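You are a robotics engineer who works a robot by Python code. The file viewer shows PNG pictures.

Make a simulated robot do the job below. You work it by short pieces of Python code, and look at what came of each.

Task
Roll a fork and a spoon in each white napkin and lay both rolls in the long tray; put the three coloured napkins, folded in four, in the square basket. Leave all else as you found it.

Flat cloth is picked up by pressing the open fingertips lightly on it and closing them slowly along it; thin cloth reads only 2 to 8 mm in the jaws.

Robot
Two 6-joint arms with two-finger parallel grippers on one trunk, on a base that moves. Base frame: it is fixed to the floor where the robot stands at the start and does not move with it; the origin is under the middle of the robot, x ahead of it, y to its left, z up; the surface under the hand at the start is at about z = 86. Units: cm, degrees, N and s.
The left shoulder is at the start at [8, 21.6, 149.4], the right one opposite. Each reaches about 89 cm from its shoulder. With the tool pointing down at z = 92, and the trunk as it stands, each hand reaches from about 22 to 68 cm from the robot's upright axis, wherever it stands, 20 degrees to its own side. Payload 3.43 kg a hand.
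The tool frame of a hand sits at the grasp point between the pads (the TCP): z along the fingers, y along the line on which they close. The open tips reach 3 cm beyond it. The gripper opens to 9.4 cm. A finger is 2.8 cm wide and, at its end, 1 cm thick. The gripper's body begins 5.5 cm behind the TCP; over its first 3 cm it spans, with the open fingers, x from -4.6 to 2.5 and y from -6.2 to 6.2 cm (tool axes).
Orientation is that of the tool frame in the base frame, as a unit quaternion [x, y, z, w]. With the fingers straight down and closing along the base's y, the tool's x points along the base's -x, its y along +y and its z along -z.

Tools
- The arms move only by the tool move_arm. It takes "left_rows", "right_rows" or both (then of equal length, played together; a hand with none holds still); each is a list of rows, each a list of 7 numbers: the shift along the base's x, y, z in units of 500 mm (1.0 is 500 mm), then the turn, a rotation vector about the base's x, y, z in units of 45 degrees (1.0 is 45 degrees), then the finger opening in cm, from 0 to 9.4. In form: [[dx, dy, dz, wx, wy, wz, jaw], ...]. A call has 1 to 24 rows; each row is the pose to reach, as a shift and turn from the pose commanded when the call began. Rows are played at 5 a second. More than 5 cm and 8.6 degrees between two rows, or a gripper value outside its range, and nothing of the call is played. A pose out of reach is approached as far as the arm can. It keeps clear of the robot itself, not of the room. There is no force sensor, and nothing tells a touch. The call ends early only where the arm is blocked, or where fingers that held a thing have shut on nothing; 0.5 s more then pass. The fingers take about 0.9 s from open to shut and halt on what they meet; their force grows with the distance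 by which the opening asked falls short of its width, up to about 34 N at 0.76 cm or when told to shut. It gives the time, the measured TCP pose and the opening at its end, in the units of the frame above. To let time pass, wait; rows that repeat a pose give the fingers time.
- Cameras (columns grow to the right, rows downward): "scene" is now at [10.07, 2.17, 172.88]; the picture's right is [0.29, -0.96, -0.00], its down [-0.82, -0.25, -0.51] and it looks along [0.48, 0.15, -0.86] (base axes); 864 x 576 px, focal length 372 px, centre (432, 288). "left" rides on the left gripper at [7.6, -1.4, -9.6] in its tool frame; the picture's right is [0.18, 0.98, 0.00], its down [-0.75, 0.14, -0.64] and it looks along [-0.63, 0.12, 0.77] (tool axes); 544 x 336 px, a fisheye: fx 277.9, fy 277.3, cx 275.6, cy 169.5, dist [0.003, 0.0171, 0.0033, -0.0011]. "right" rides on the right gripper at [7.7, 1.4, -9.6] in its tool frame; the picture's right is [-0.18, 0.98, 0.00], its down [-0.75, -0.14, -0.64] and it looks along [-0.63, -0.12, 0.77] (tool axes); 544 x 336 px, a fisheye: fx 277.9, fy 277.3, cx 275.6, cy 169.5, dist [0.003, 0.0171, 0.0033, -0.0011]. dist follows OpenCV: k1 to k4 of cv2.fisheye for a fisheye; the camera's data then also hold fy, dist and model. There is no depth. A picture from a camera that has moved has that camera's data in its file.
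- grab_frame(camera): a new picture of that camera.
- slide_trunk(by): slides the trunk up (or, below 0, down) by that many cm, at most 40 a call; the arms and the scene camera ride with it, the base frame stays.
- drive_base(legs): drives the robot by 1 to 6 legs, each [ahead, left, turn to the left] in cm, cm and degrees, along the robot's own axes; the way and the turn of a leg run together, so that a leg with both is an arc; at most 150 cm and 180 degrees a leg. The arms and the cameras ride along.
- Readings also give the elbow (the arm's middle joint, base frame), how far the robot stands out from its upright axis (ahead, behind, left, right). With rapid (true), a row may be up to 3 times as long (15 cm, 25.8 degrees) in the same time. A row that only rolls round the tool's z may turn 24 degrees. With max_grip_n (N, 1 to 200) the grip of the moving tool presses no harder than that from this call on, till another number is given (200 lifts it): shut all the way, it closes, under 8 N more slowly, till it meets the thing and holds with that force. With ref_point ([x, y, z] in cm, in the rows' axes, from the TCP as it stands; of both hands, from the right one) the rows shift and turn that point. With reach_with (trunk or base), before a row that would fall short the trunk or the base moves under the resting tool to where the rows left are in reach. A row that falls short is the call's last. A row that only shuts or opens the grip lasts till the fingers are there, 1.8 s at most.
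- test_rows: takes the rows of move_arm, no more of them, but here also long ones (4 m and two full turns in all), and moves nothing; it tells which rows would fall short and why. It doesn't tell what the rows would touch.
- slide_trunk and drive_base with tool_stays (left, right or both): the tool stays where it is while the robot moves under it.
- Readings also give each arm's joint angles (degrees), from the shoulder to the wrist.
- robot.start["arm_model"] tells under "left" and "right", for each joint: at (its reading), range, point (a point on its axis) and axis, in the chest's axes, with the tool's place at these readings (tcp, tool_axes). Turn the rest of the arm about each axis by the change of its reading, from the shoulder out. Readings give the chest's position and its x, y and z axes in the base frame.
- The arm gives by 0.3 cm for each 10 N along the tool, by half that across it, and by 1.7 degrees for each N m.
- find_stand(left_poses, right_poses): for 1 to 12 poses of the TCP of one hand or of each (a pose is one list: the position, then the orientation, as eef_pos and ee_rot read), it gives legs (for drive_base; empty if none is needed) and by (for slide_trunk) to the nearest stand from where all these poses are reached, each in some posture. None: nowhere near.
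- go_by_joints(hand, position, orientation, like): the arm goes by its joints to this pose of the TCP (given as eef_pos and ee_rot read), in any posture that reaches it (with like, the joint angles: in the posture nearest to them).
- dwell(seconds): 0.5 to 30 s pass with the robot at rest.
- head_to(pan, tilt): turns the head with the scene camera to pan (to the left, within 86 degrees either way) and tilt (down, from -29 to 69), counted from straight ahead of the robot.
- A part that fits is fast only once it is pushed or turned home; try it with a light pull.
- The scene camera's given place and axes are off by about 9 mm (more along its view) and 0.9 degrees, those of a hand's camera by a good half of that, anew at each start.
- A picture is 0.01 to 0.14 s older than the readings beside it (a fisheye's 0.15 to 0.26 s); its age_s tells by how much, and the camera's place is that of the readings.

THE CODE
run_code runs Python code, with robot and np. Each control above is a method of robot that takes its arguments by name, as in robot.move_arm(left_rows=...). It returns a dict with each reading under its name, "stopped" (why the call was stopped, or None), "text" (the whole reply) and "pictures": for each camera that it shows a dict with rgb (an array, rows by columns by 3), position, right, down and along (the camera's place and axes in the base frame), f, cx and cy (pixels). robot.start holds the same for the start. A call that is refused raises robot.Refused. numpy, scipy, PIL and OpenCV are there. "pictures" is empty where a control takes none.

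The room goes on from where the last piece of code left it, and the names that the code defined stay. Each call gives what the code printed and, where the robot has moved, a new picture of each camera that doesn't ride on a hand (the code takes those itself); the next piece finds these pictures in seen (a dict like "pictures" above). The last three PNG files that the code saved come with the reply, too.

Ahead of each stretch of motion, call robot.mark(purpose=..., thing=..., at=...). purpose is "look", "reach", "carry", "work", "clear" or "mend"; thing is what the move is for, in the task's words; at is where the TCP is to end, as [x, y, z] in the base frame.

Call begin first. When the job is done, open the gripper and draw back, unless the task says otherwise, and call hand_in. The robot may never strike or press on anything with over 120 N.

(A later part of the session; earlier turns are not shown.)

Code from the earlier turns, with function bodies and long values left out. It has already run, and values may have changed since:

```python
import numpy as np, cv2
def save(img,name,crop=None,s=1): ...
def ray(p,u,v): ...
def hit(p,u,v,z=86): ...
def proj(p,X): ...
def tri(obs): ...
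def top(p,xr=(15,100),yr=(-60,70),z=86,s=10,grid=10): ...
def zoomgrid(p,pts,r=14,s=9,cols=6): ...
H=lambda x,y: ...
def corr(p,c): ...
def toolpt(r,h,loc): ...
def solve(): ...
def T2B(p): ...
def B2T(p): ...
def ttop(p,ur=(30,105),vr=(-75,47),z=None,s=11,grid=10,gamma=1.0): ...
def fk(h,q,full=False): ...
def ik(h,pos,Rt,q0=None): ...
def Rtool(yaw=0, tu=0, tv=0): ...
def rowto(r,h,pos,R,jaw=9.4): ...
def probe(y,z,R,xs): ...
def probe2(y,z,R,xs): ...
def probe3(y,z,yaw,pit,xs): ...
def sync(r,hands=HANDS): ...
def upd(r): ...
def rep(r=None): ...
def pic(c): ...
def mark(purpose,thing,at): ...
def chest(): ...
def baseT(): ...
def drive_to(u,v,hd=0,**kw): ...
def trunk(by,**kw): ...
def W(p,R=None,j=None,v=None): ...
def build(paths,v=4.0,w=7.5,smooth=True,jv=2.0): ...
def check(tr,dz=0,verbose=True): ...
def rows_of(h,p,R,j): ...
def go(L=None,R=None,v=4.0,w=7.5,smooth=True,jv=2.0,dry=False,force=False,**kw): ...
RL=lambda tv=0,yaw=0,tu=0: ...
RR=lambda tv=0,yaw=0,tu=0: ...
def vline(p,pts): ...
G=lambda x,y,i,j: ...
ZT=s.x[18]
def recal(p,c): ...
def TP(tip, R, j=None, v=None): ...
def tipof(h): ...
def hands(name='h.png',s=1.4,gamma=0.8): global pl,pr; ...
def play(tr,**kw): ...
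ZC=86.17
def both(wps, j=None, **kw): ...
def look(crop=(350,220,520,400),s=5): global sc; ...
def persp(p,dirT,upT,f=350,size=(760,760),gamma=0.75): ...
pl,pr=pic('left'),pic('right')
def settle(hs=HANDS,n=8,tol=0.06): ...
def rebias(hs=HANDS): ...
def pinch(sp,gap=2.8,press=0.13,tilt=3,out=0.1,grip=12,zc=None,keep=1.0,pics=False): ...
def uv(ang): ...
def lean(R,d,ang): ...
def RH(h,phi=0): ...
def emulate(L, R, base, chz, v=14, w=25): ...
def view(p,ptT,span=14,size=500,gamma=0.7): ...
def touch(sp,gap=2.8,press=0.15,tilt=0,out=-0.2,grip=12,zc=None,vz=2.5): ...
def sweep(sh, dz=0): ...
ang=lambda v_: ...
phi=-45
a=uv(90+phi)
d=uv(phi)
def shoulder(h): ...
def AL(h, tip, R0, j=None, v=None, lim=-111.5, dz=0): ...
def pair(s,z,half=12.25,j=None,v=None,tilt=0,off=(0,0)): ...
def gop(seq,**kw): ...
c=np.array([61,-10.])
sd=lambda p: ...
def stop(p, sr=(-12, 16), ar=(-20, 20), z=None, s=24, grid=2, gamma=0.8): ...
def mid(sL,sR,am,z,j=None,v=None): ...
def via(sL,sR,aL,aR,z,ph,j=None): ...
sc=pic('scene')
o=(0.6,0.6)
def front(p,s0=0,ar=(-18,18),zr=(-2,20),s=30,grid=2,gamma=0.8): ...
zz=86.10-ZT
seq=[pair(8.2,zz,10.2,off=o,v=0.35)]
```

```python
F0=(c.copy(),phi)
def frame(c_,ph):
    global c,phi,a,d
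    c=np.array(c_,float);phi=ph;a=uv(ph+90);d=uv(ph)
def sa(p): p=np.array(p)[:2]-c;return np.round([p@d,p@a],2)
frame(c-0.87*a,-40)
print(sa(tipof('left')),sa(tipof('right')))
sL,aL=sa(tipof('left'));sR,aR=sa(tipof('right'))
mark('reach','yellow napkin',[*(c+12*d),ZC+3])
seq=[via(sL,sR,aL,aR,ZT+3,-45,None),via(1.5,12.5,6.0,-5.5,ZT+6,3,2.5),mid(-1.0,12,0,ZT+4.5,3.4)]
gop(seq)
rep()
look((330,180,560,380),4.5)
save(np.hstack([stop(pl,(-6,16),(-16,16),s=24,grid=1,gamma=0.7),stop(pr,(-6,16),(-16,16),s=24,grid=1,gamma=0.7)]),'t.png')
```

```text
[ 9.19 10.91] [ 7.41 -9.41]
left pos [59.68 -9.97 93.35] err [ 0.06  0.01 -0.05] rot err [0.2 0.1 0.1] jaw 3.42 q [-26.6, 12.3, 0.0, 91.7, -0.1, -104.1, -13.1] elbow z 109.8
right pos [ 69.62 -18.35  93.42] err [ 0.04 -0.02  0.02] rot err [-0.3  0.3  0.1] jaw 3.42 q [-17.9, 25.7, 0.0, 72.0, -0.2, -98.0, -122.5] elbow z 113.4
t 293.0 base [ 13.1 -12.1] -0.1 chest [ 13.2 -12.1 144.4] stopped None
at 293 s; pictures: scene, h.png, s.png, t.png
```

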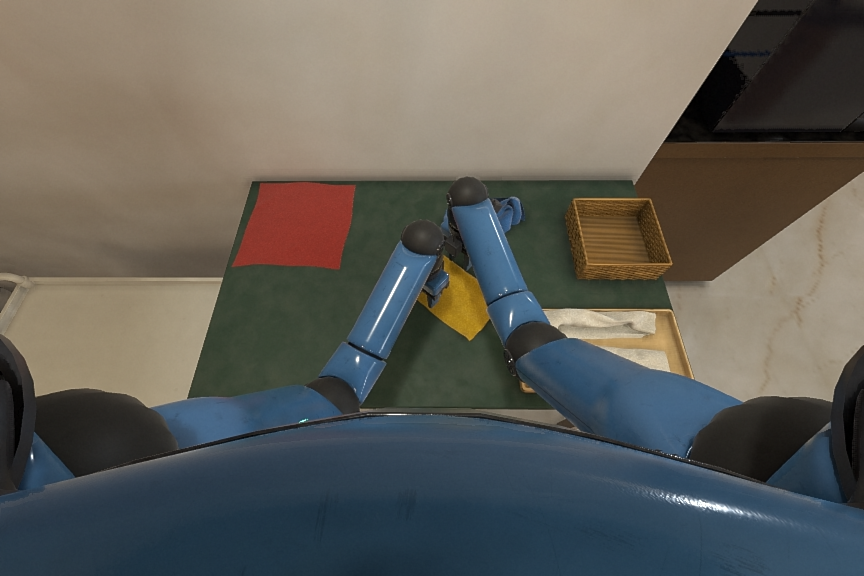

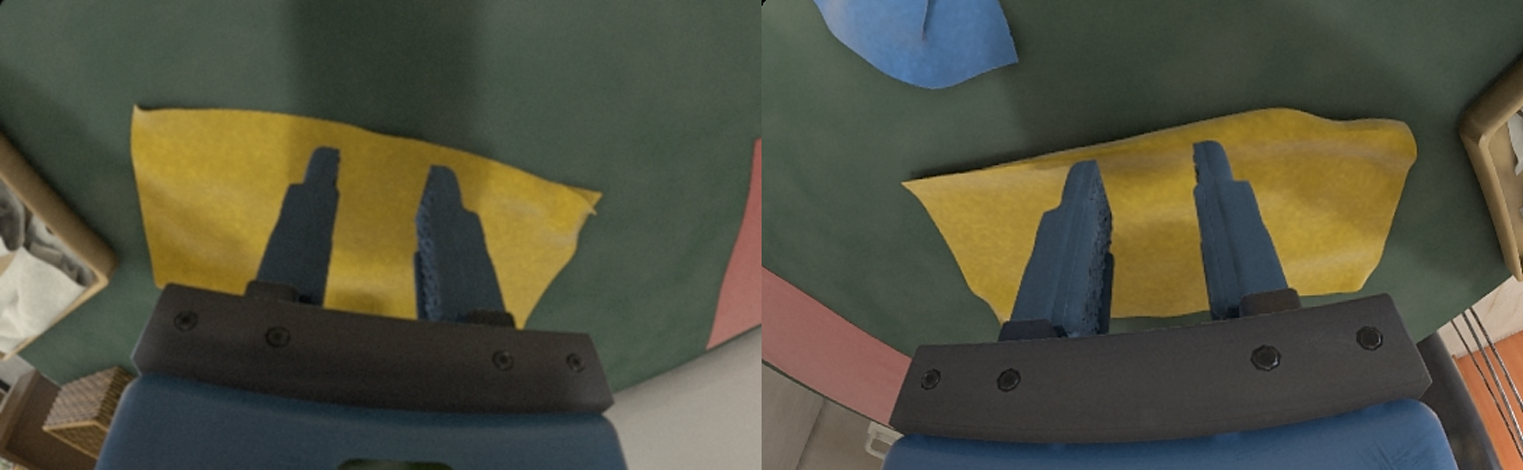

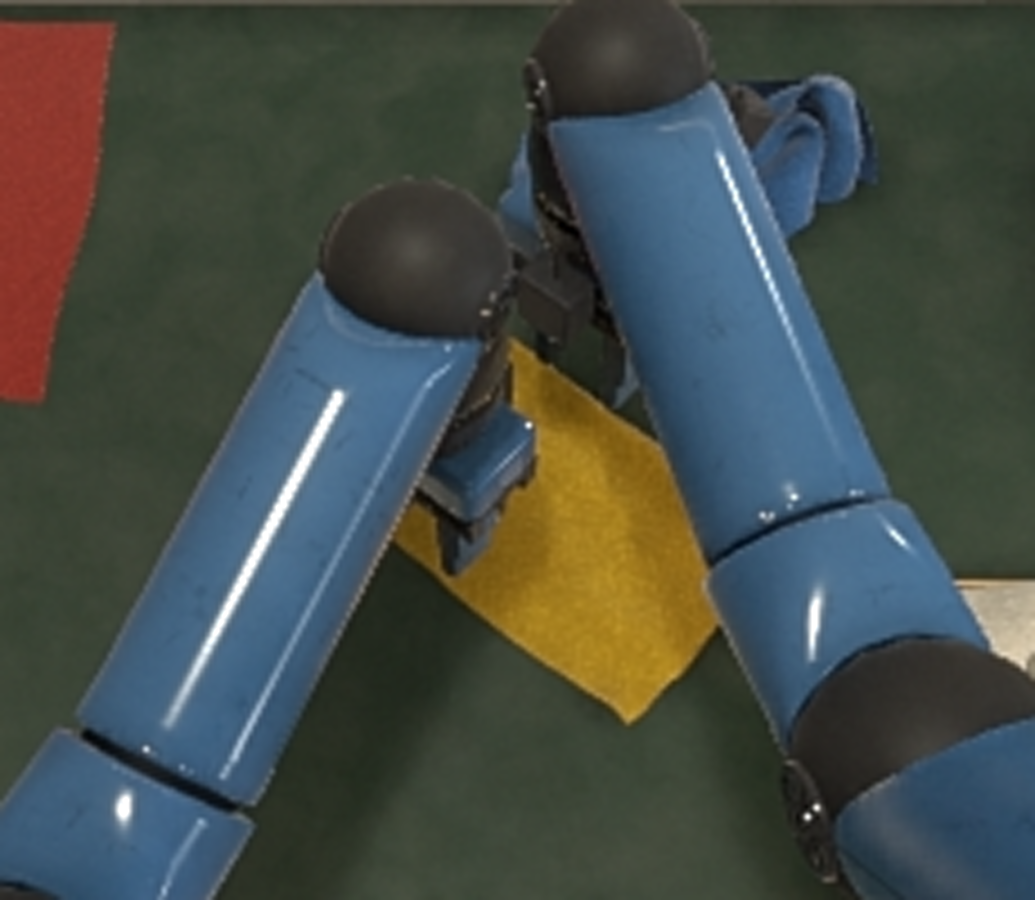

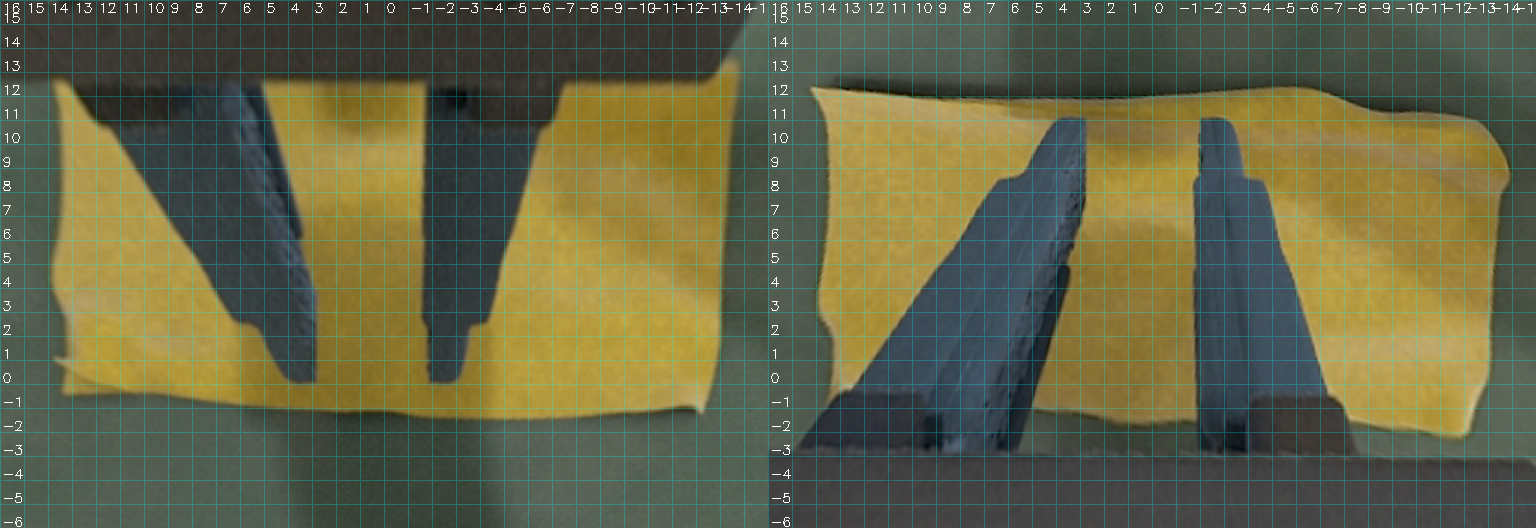

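```python
am=0.15
touch({'right':(c+11.5*d+(am-1.7)*a,a,90+phi+90)},gap=3.4,press=0.09,tilt=0,out=0)
sweep({'right':0*d})
look((330,180,560,380),4.5)
```

```text
touch [array([ 0.02, -0.04,  0.16])]
left pos [59.66 -9.96 93.38] err [ 0.04  0.01 -0.02] rot err [0.2 0.  0. ] jaw 3.42 q [-26.6, 12.4, 0.0, 91.7, -0.1, -104.1, -13.2] elbow z 109.8
right pos [ 69.28 -17.9   89.24] err [-0.01 -0.01  0.16] rot err [-0.3 -0.3  0. ] jaw 0.15 q [-18.5, 25.5, 0.0, 64.8, -0.2, -90.1, -121.8] elbow z 113.3
t 299.3 base [ 13.1 -12.1] -0.1 chest [ 13.1 -12.1 144.4] stopped None
at 299 s; pictures: scene, h.png, s.png
```

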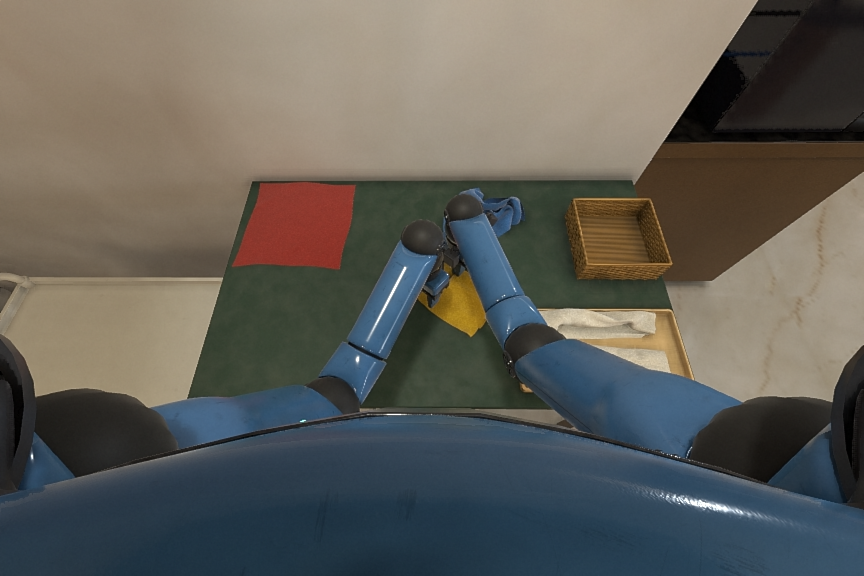

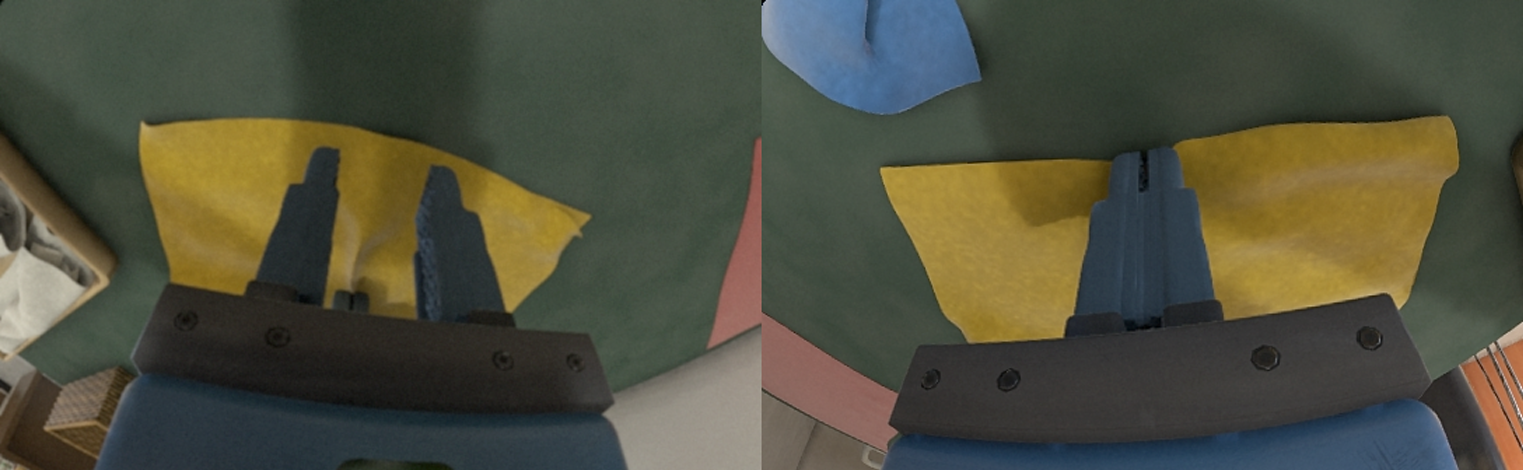

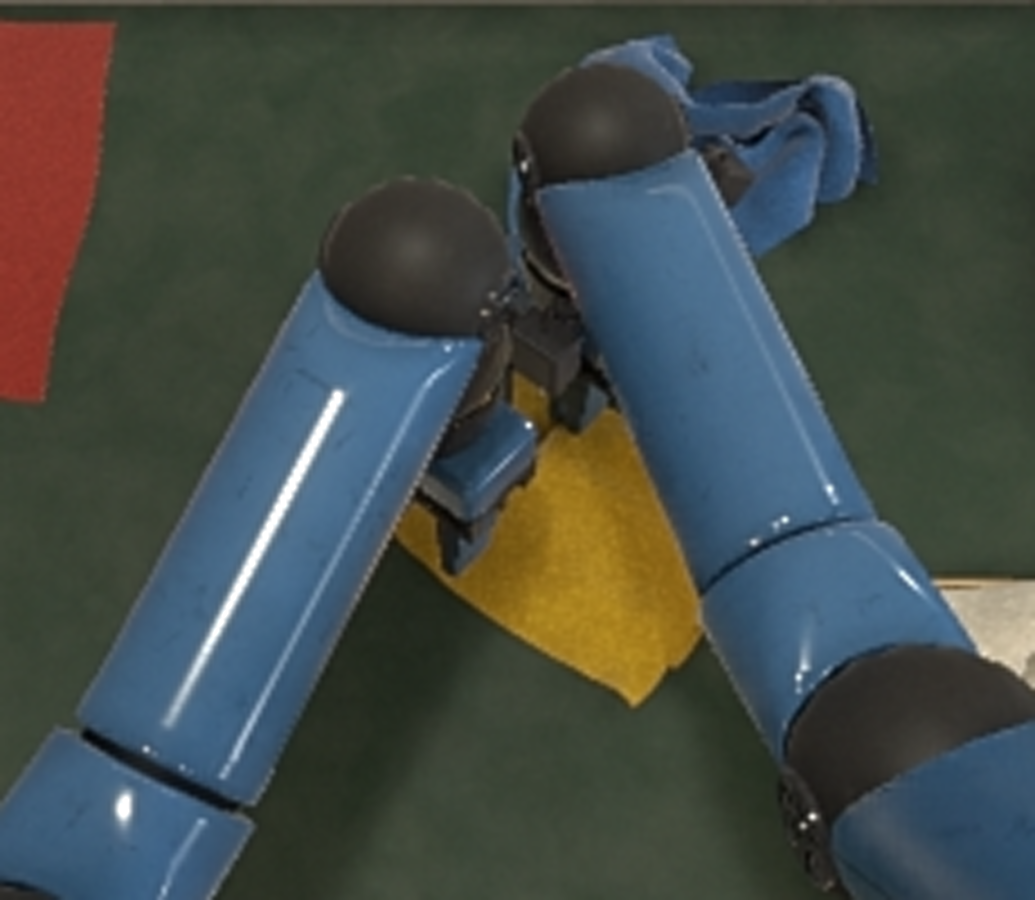

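```python
mark('work','yellow napkin',[*(c+12*d),ZT+6.2])
go(None,[TP([*(c+11.5*d+am*a),ZT+3.2],lean(RH('right',phi+90),d,8),0,1.2)])
rep()
look((330,180,560,380),4.5)
save(np.hstack([view(pl,[*(c+0.5*d),ZT+1],span=14,size=700),stop(sc,(-6,14),(-15,15),s=35,grid=2,gamma=0.8)[:,175:875]]),'t.png')
```

```text
left pos [59.71 -9.97 93.36] err [ 0.09 -0.   -0.04] rot err [0.2 0.  0. ] jaw 3.42 q [-26.6, 12.4, 0.0, 91.7, -0.1, -104.1, -13.2] elbow z 109.8
right pos [ 69.65 -18.22  92.14] err [ 0.04 -0.06  0.07] rot err [-0.   0.1  0.1] jaw 0.15 q [-15.3, 28.8, 0.0, 64.4, 6.6, -97.8, -124.4] elbow z 114.4
t 300.6 base [ 13.1 -12.1] -0.1 chest [ 13.2 -12.1 144.4] stopped None
at 301 s; pictures: scene, h.png, s.png, t.png
```

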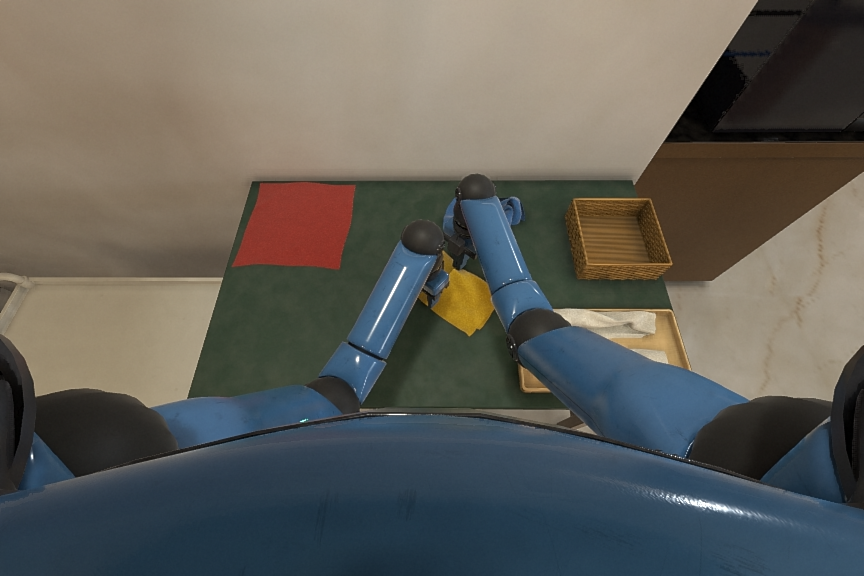

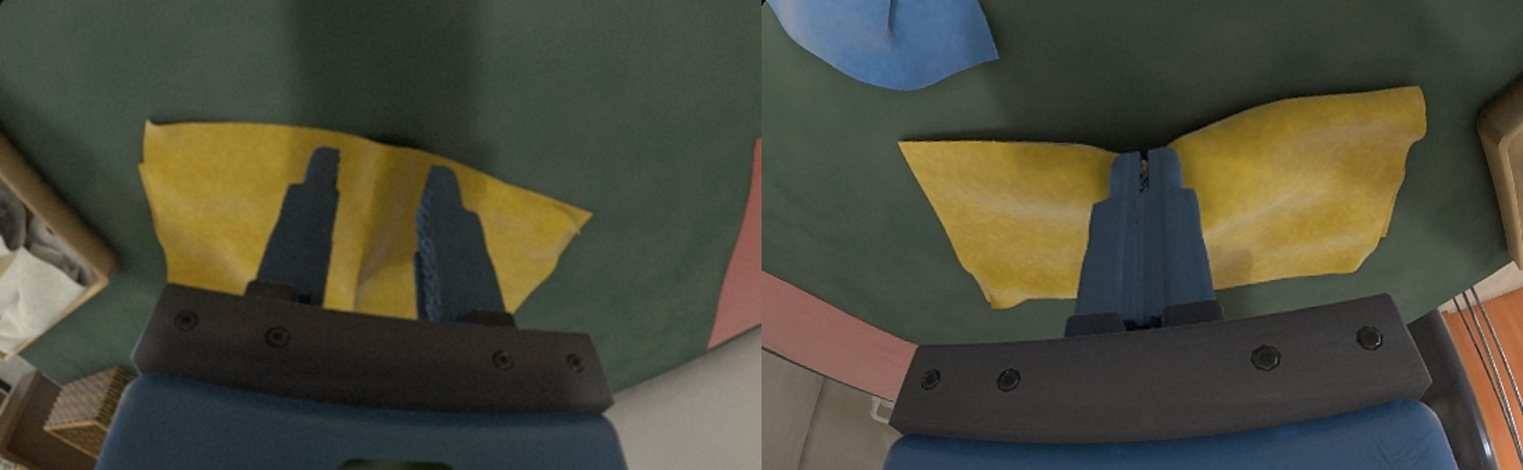

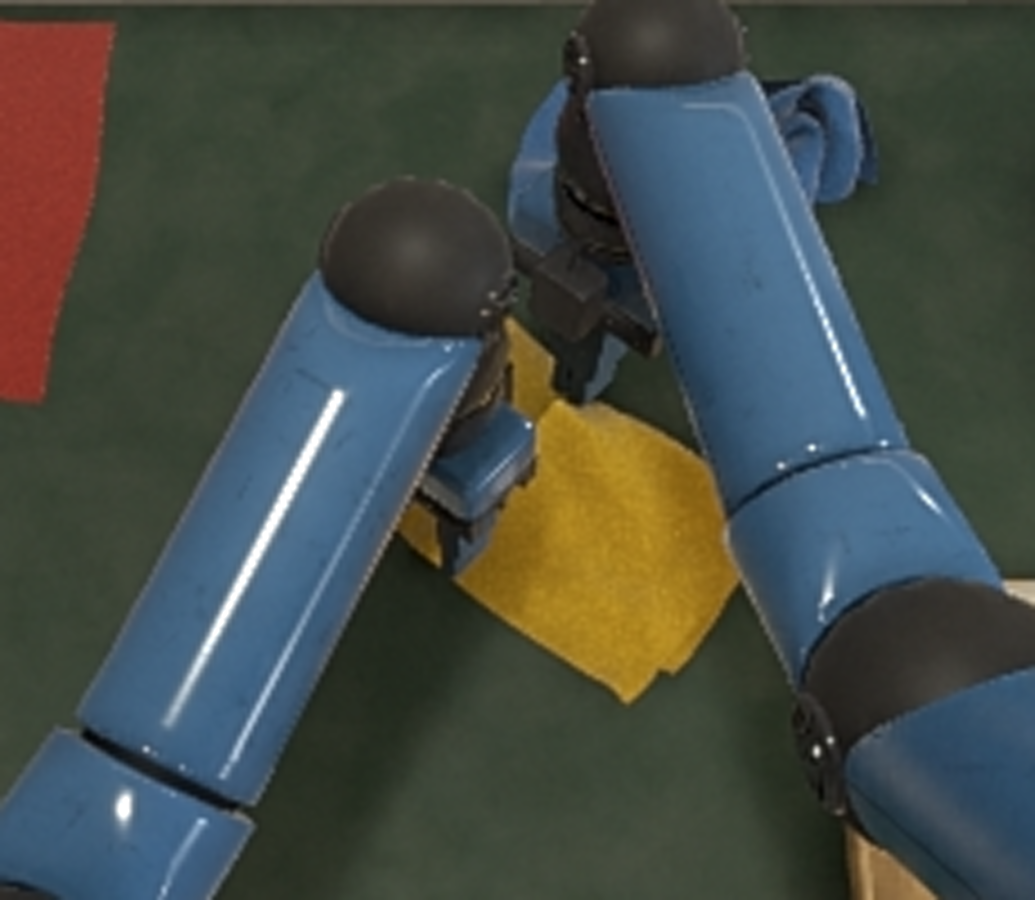

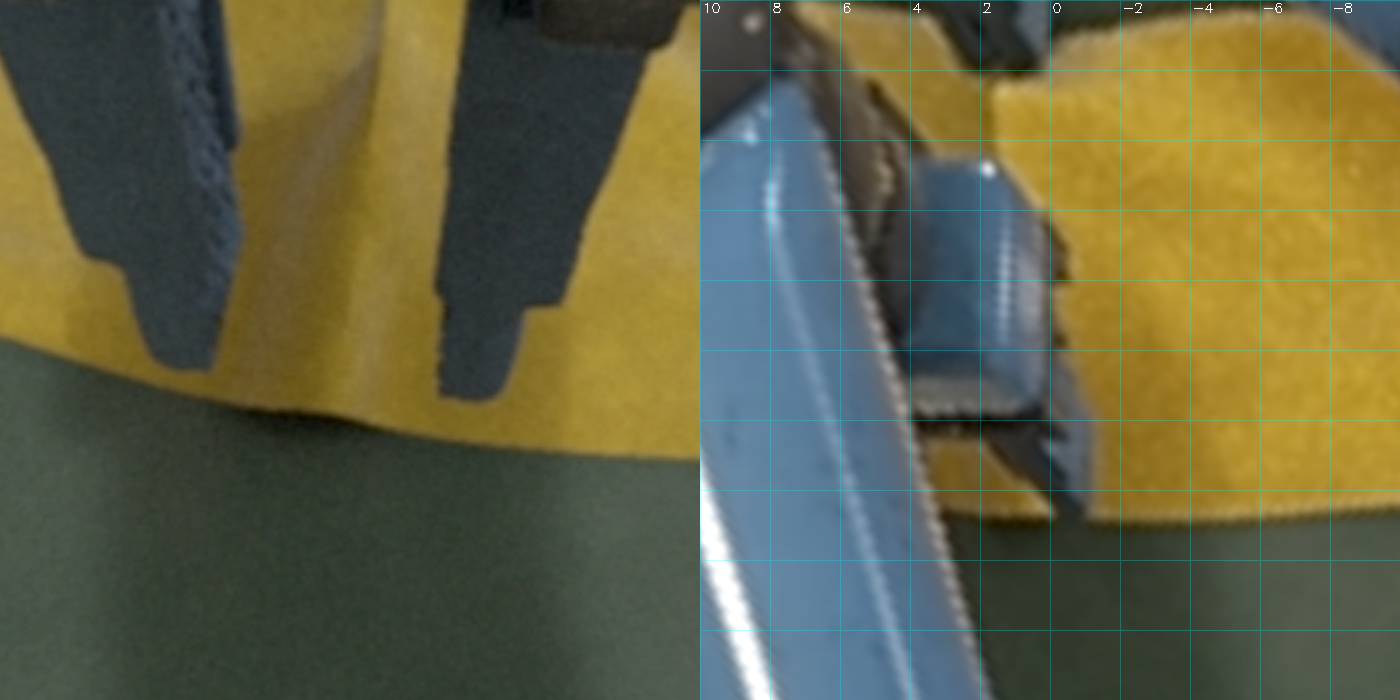

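```python
save(stop(pl,(-4,14),(-16,16),s=45,grid=1,gamma=0.7),'t.png')
save(stop(pr,(-4,14),(-16,16),s=45,grid=1,gamma=0.7),'t2.png')
```

```text
at 301 s; pictures: t.png, t2.png
```

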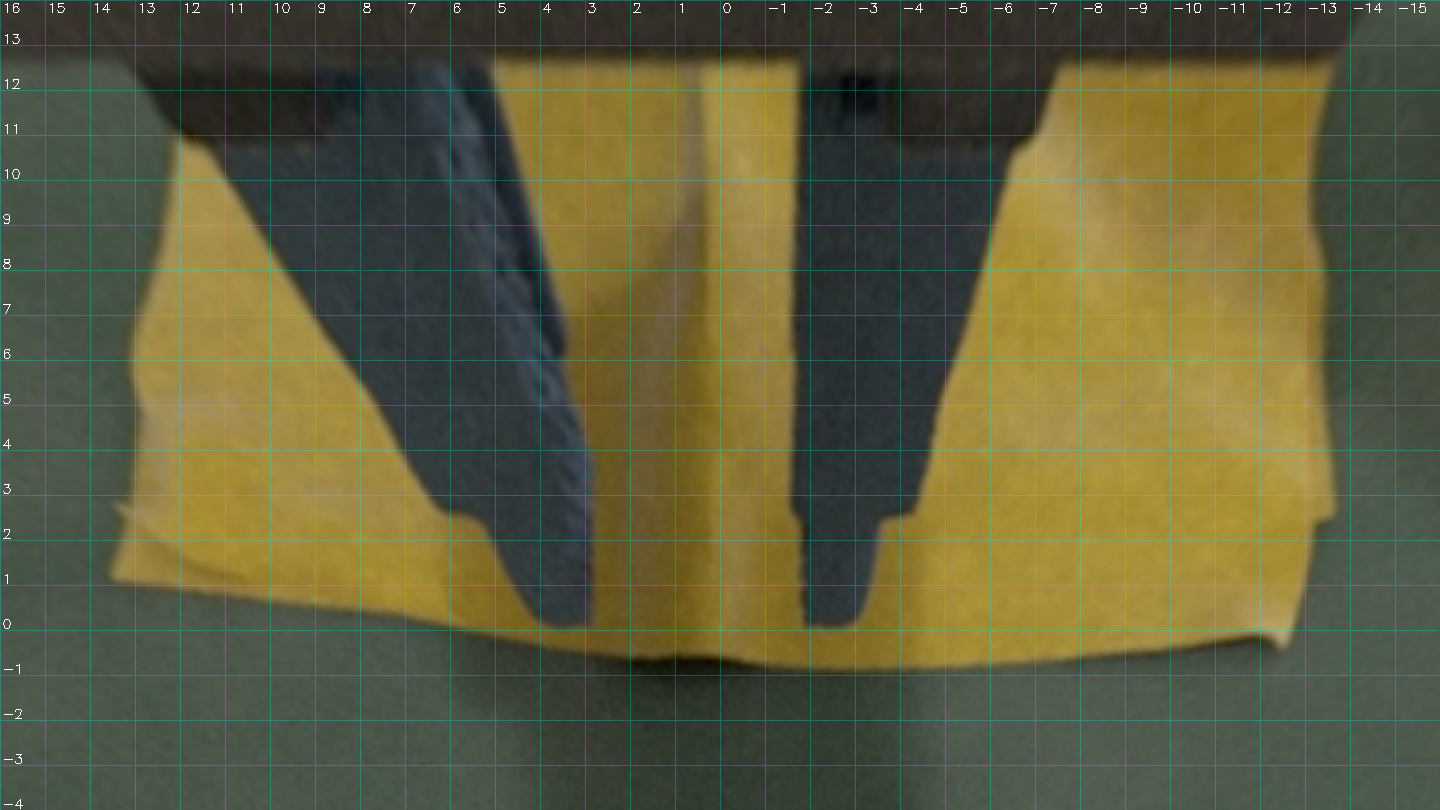

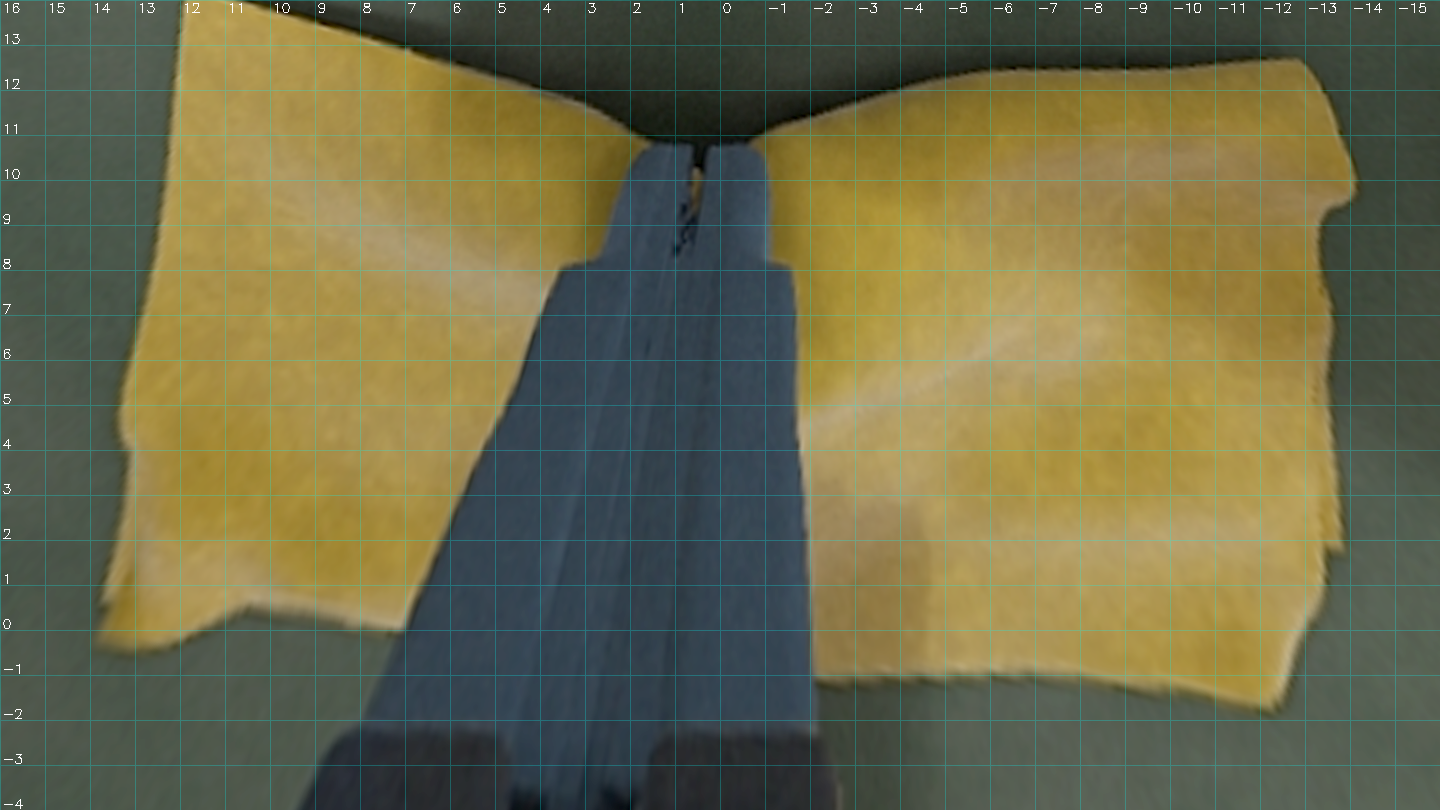

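```python
pL=c+2.3*d+0.15*a
mark('reach','yellow napkin',[*pL,ZC+3])
Rr_=lean(RH('right',phi+90),d,14)
Lw=[TP([*(c+1.0*d+0.15*a),ZT+4.2],RH('left',phi+90),5.0,2),TP([*pL,ZT+3.2],RH('left',phi+90),5.0,2)]
Rw=[TP([*(c+11.5*d+am*a),ZT+4.0],Rr_,0),TP([*(c+11.5*d+am*a),ZT+4.2],Rr_,0)]
go(Lw+[TP([*pL,86.03],RH('left',phi+90),5.0,2)],Rw+[Rw[-1]],dry=True);
```

```text
left rows 4 ik err 0.0 at 0 qmin [ -27.   14.    0.   77.    0. -103.  -13.] qmax [-27.  17.   0.  89.   0. -94. -12.] elbow z 110.2
right rows 4 ik err 0.0 at 1 qmin [ -14.   31.    0.   60.   10. -100. -126.] qmax [ -13.   32.    0.   62.   11.  -99. -125.] elbow z 115.1
every row is in reach
at 301 s; pictures: scene
```

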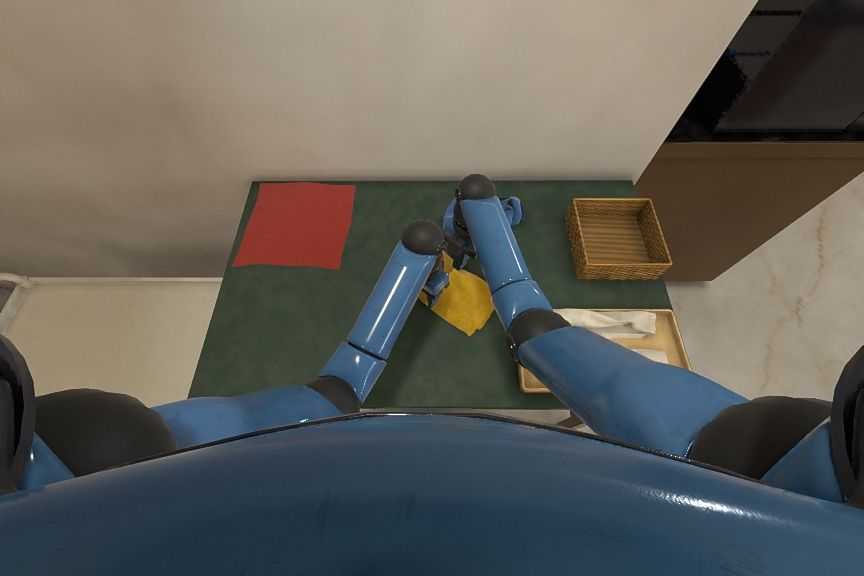

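```python
go(Lw,Rw,jv=10,max_grip_n=200)
hands('h0.png')
touch({'left':(pL-2.5*a,a,-90+phi+90)},gap=5.0,press=0.13,tilt=0,out=0,grip=15)
hands('h1.png')
sweep({'left':0*d})
hands()
```

```text
touch [array([ 0.06, -0.08,  0.14])]
left pos [ 62.31 -12.04  89.21] err [ 0.07 -0.06  0.17] rot err [-0.2  0.1  0. ] jaw 0.3 q [-27.2, 17.5, 0.0, 77.0, 0.2, -94.5, -12.4] elbow z 111.0
right pos [ 69.83 -18.38  93.07] err [-0.02 -0.02  0.06] rot err [ 0.  -0.2 -0.1] jaw 0.12 q [-13.3, 31.4, 0.0, 60.8, 11.3, -100.4, -125.7] elbow z 115.4
t 309.8 base [ 13.1 -12.1] -0.1 chest [ 13.1 -12.1 144.4] stopped None
at 310 s; pictures: scene, h0.png, h1.png, h.png
```

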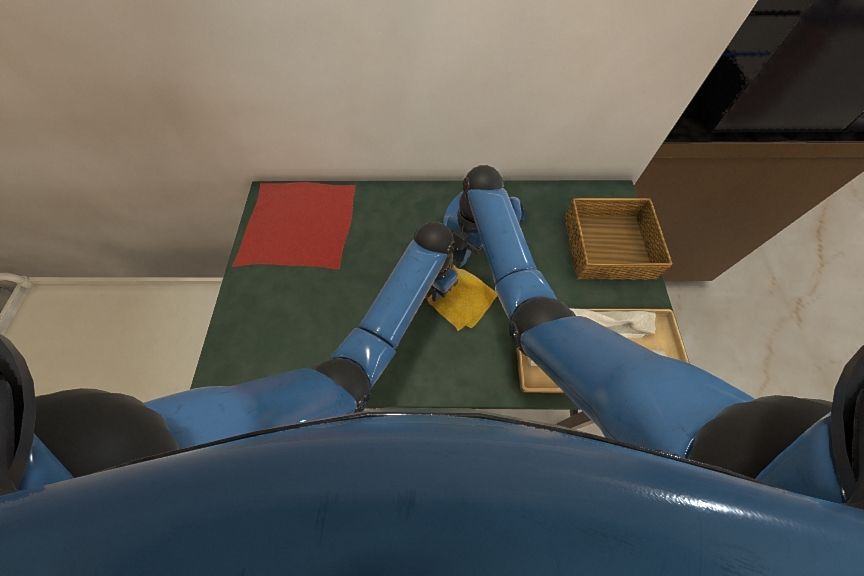

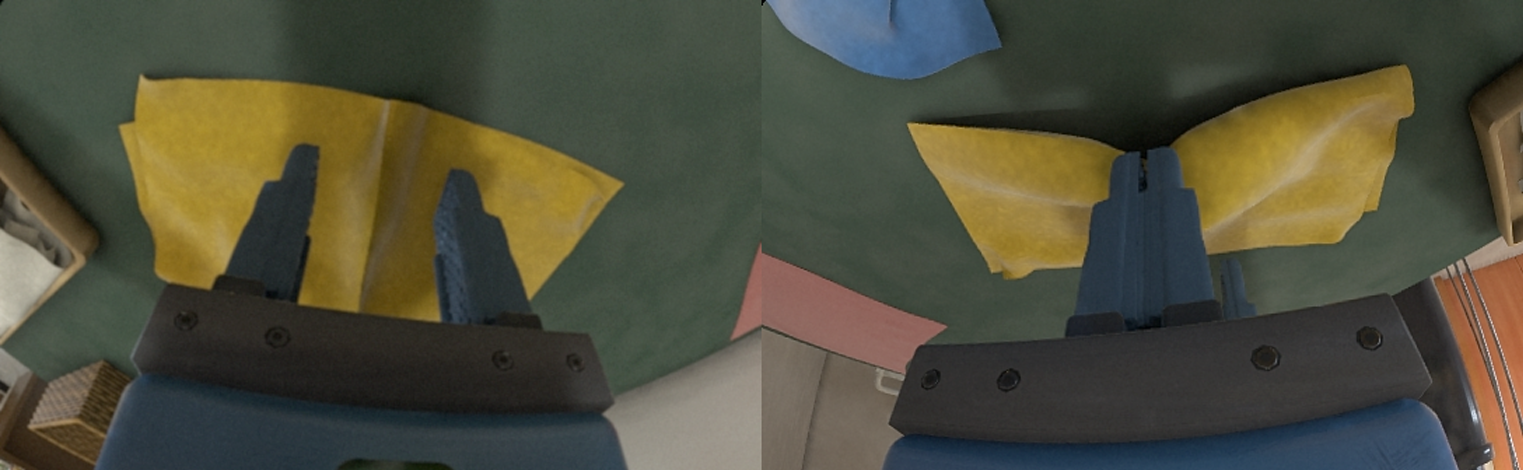

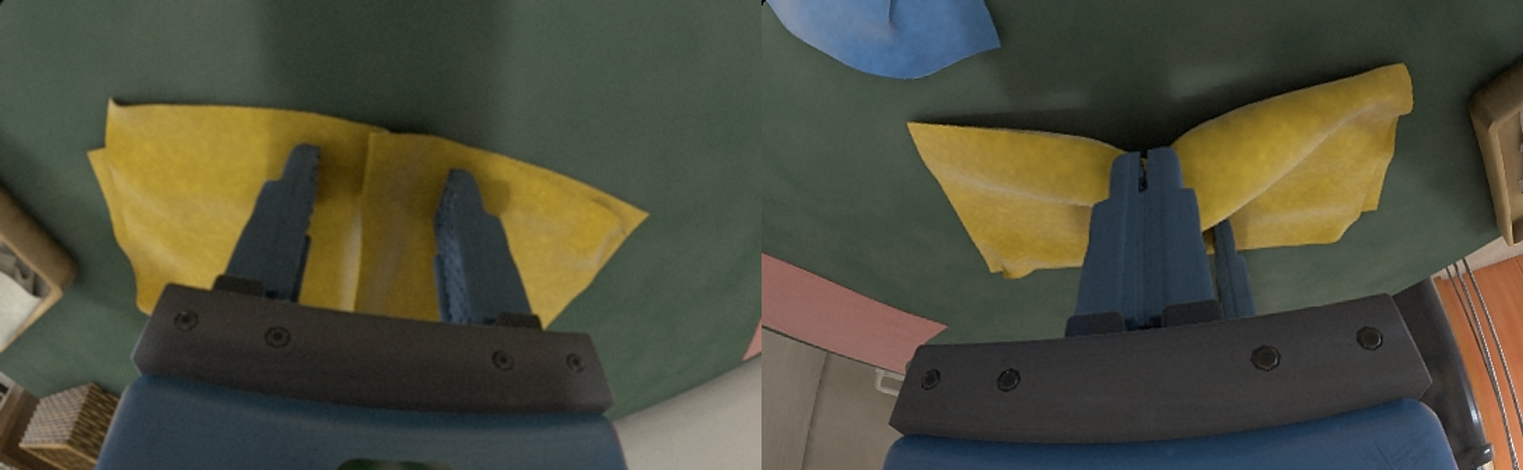

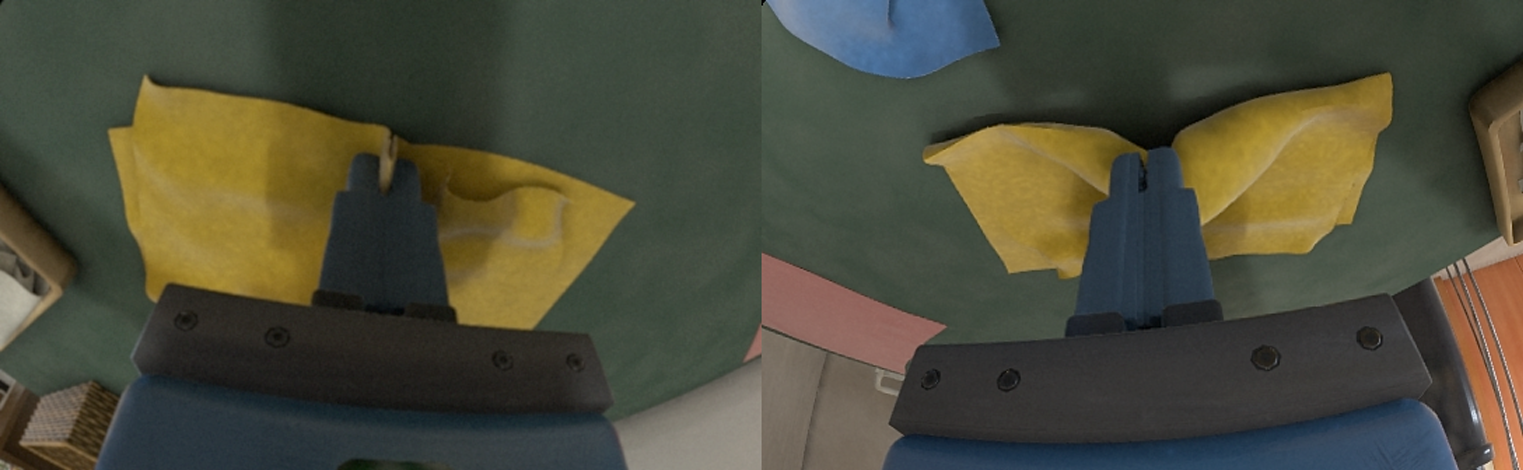

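```python
sc=pic('scene')
save(stop(pl,(-4,14),(-16,16),s=45,grid=1,gamma=0.7),'t.png')
save(np.hstack([view(pl,[*(c+2*d+3*a),ZT+1],span=14,size=750),view(pl,[*(c+1*d),ZT+1],span=6,size=750)]),'v.png')
save(stop(pr,(-4,14),(-16,16),s=45,grid=1,gamma=0.7),'t2.png')
```

```text
at 310 s; pictures: t.png, v.png, t2.png
```

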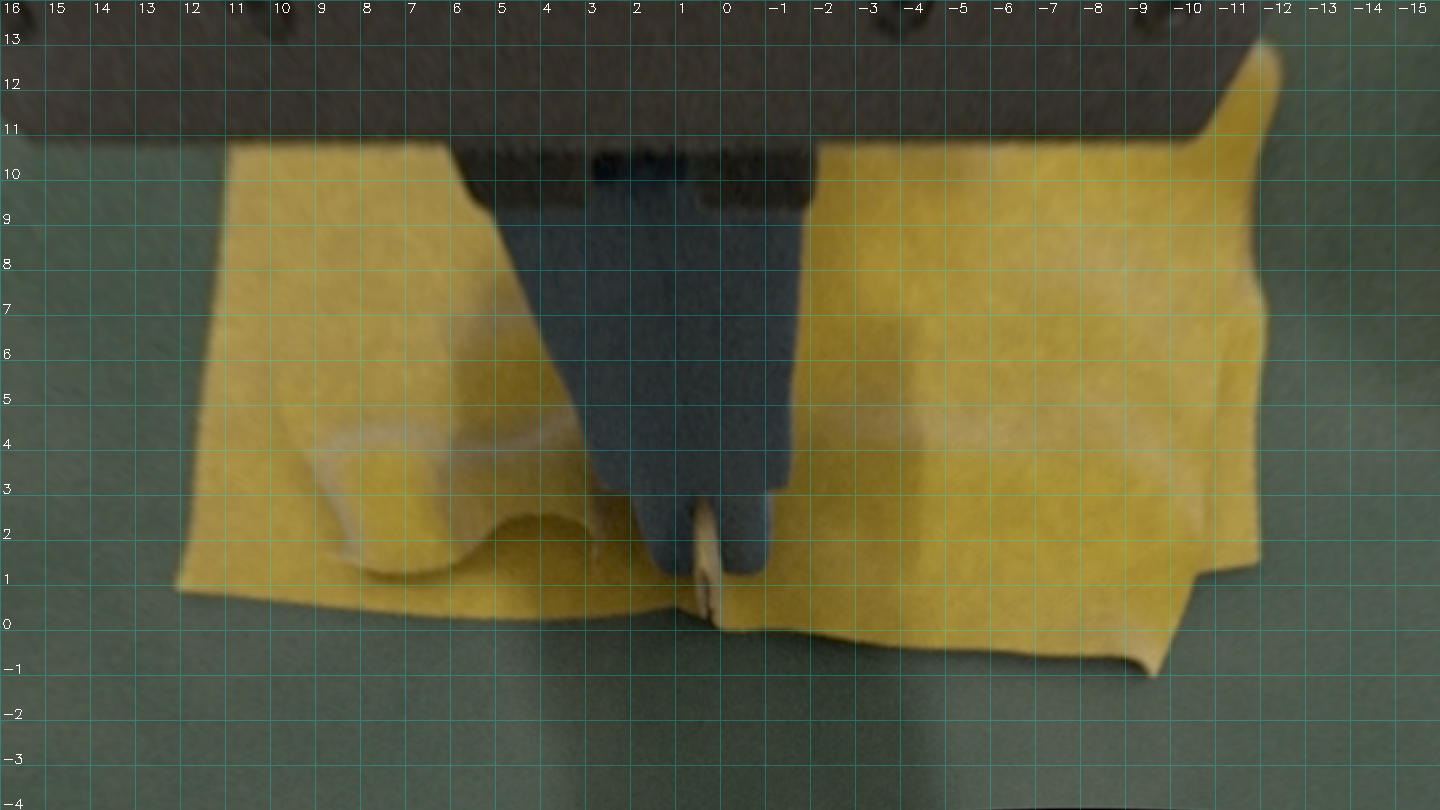

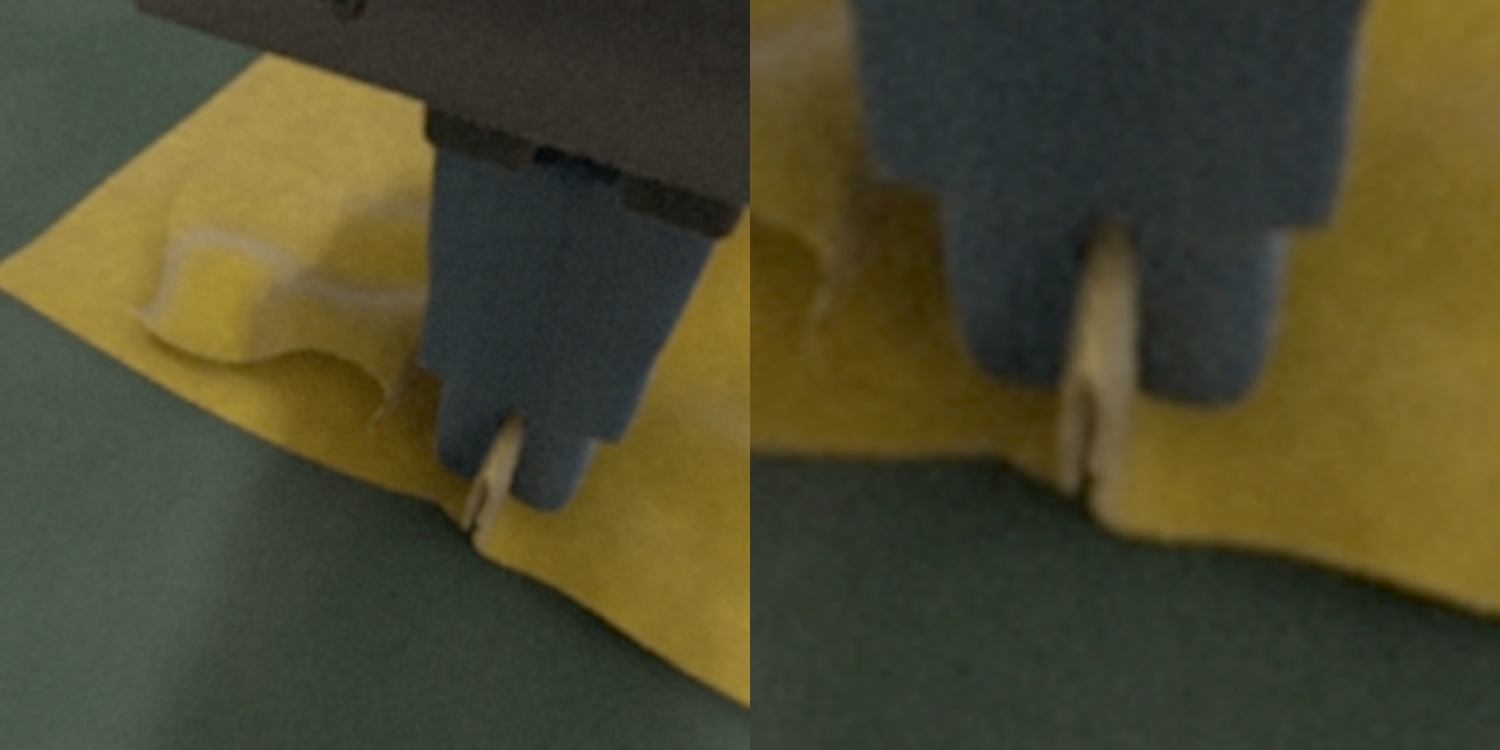

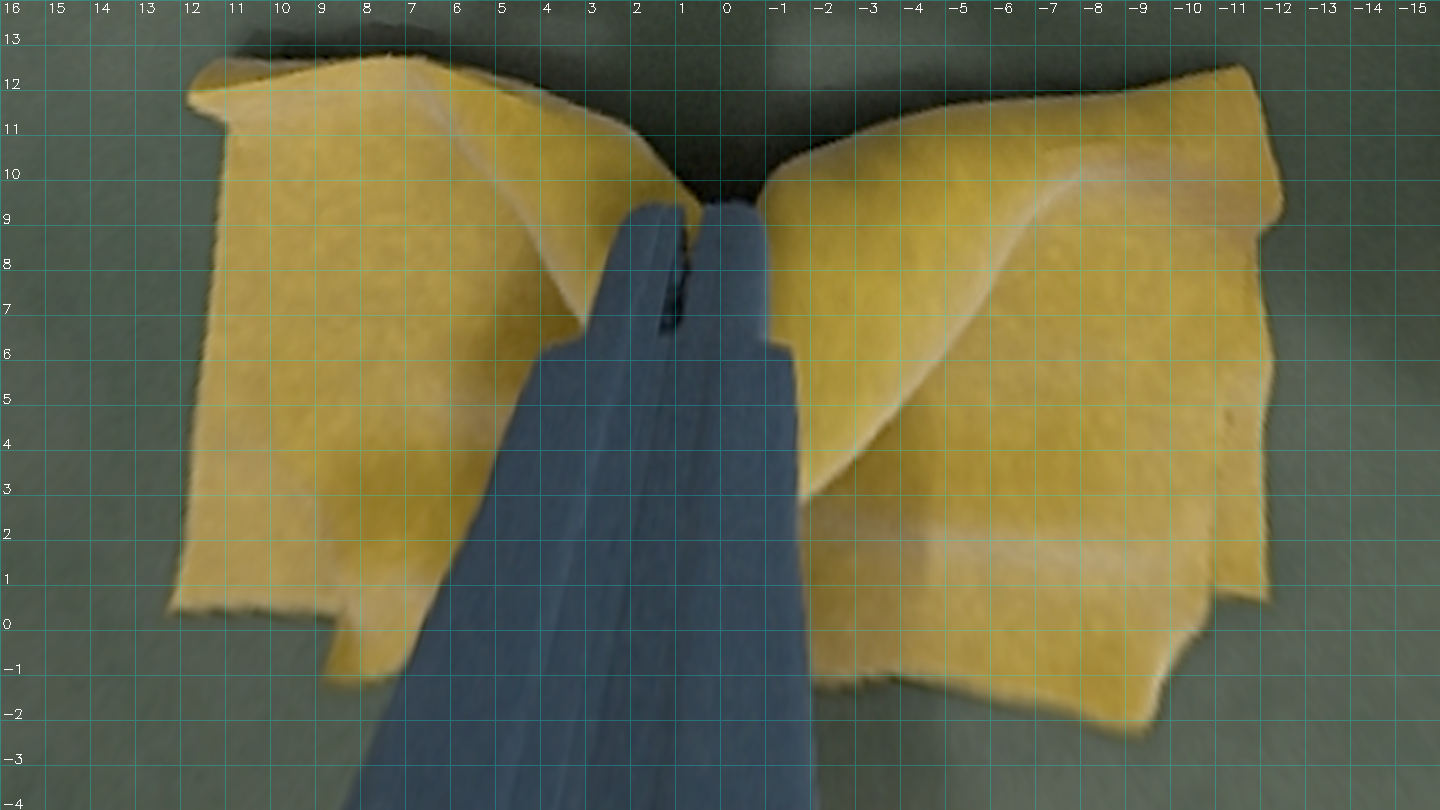

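```python
def mid2(sL,sR,aL,aR,zL,zR,lL=4,lR=6,j=None,v=None,tilt=0):
    return (TP([*(c+aL*a+sL*d),ZT+zL],lean(lean(RH('left',phi+90),-d,lL),a,tilt),j,v),TP([*(c+aR*a+sR*d),ZT+zR],lean(lean(RH('right',phi+90),d,lR),a,tilt),j,v))
mark('work','yellow napkin',[*(c+1.8*d),ZT+18])
seq=[mid2(1.9,11.6,.15,.15,4,5.5,2,10,v=1.5),mid2(1.7,11.6,.15,.15,9,9.5,4,6,v=2),mid2(1.7,11.6,.15,.15,15,15.5,4,6,v=2)]
tr=gop(seq,dry=True)
```

```text
left rows 9 ik err 0.7 at 8 qmin [ -27.   15.    0.   80.    0. -115.  -13.] qmax [-27.  18.   0. 103.   1. -96. -13.] elbow z 110.4
right rows 9 ik err 0.95 at 8 qmin [ -16.   29.    0.   62.    5. -115. -125.] qmax [ -14.   31.    0.   83.   10. -101. -122.] elbow z 114.4
left hand would fall short: row 9 (row 9: joint 5 at its end (1 is at the shoulder); short by 1.0 cm and 0.0 degrees; the last pose is in reach with the trunk moved by 5.0 cm; with reach_with the robot looks for a place from which the rows are in reach)
right hand would fall short: row 9 (row 9: joint 5 at its end (1 is at the shoulder); short by 1.5 cm and 0.0 degrees; the last pose is in reach with the trunk moved by 5.0 cm; with reach_with the robot looks for a place from which the rows are in reach)
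at 310 s; pictures: scene
```

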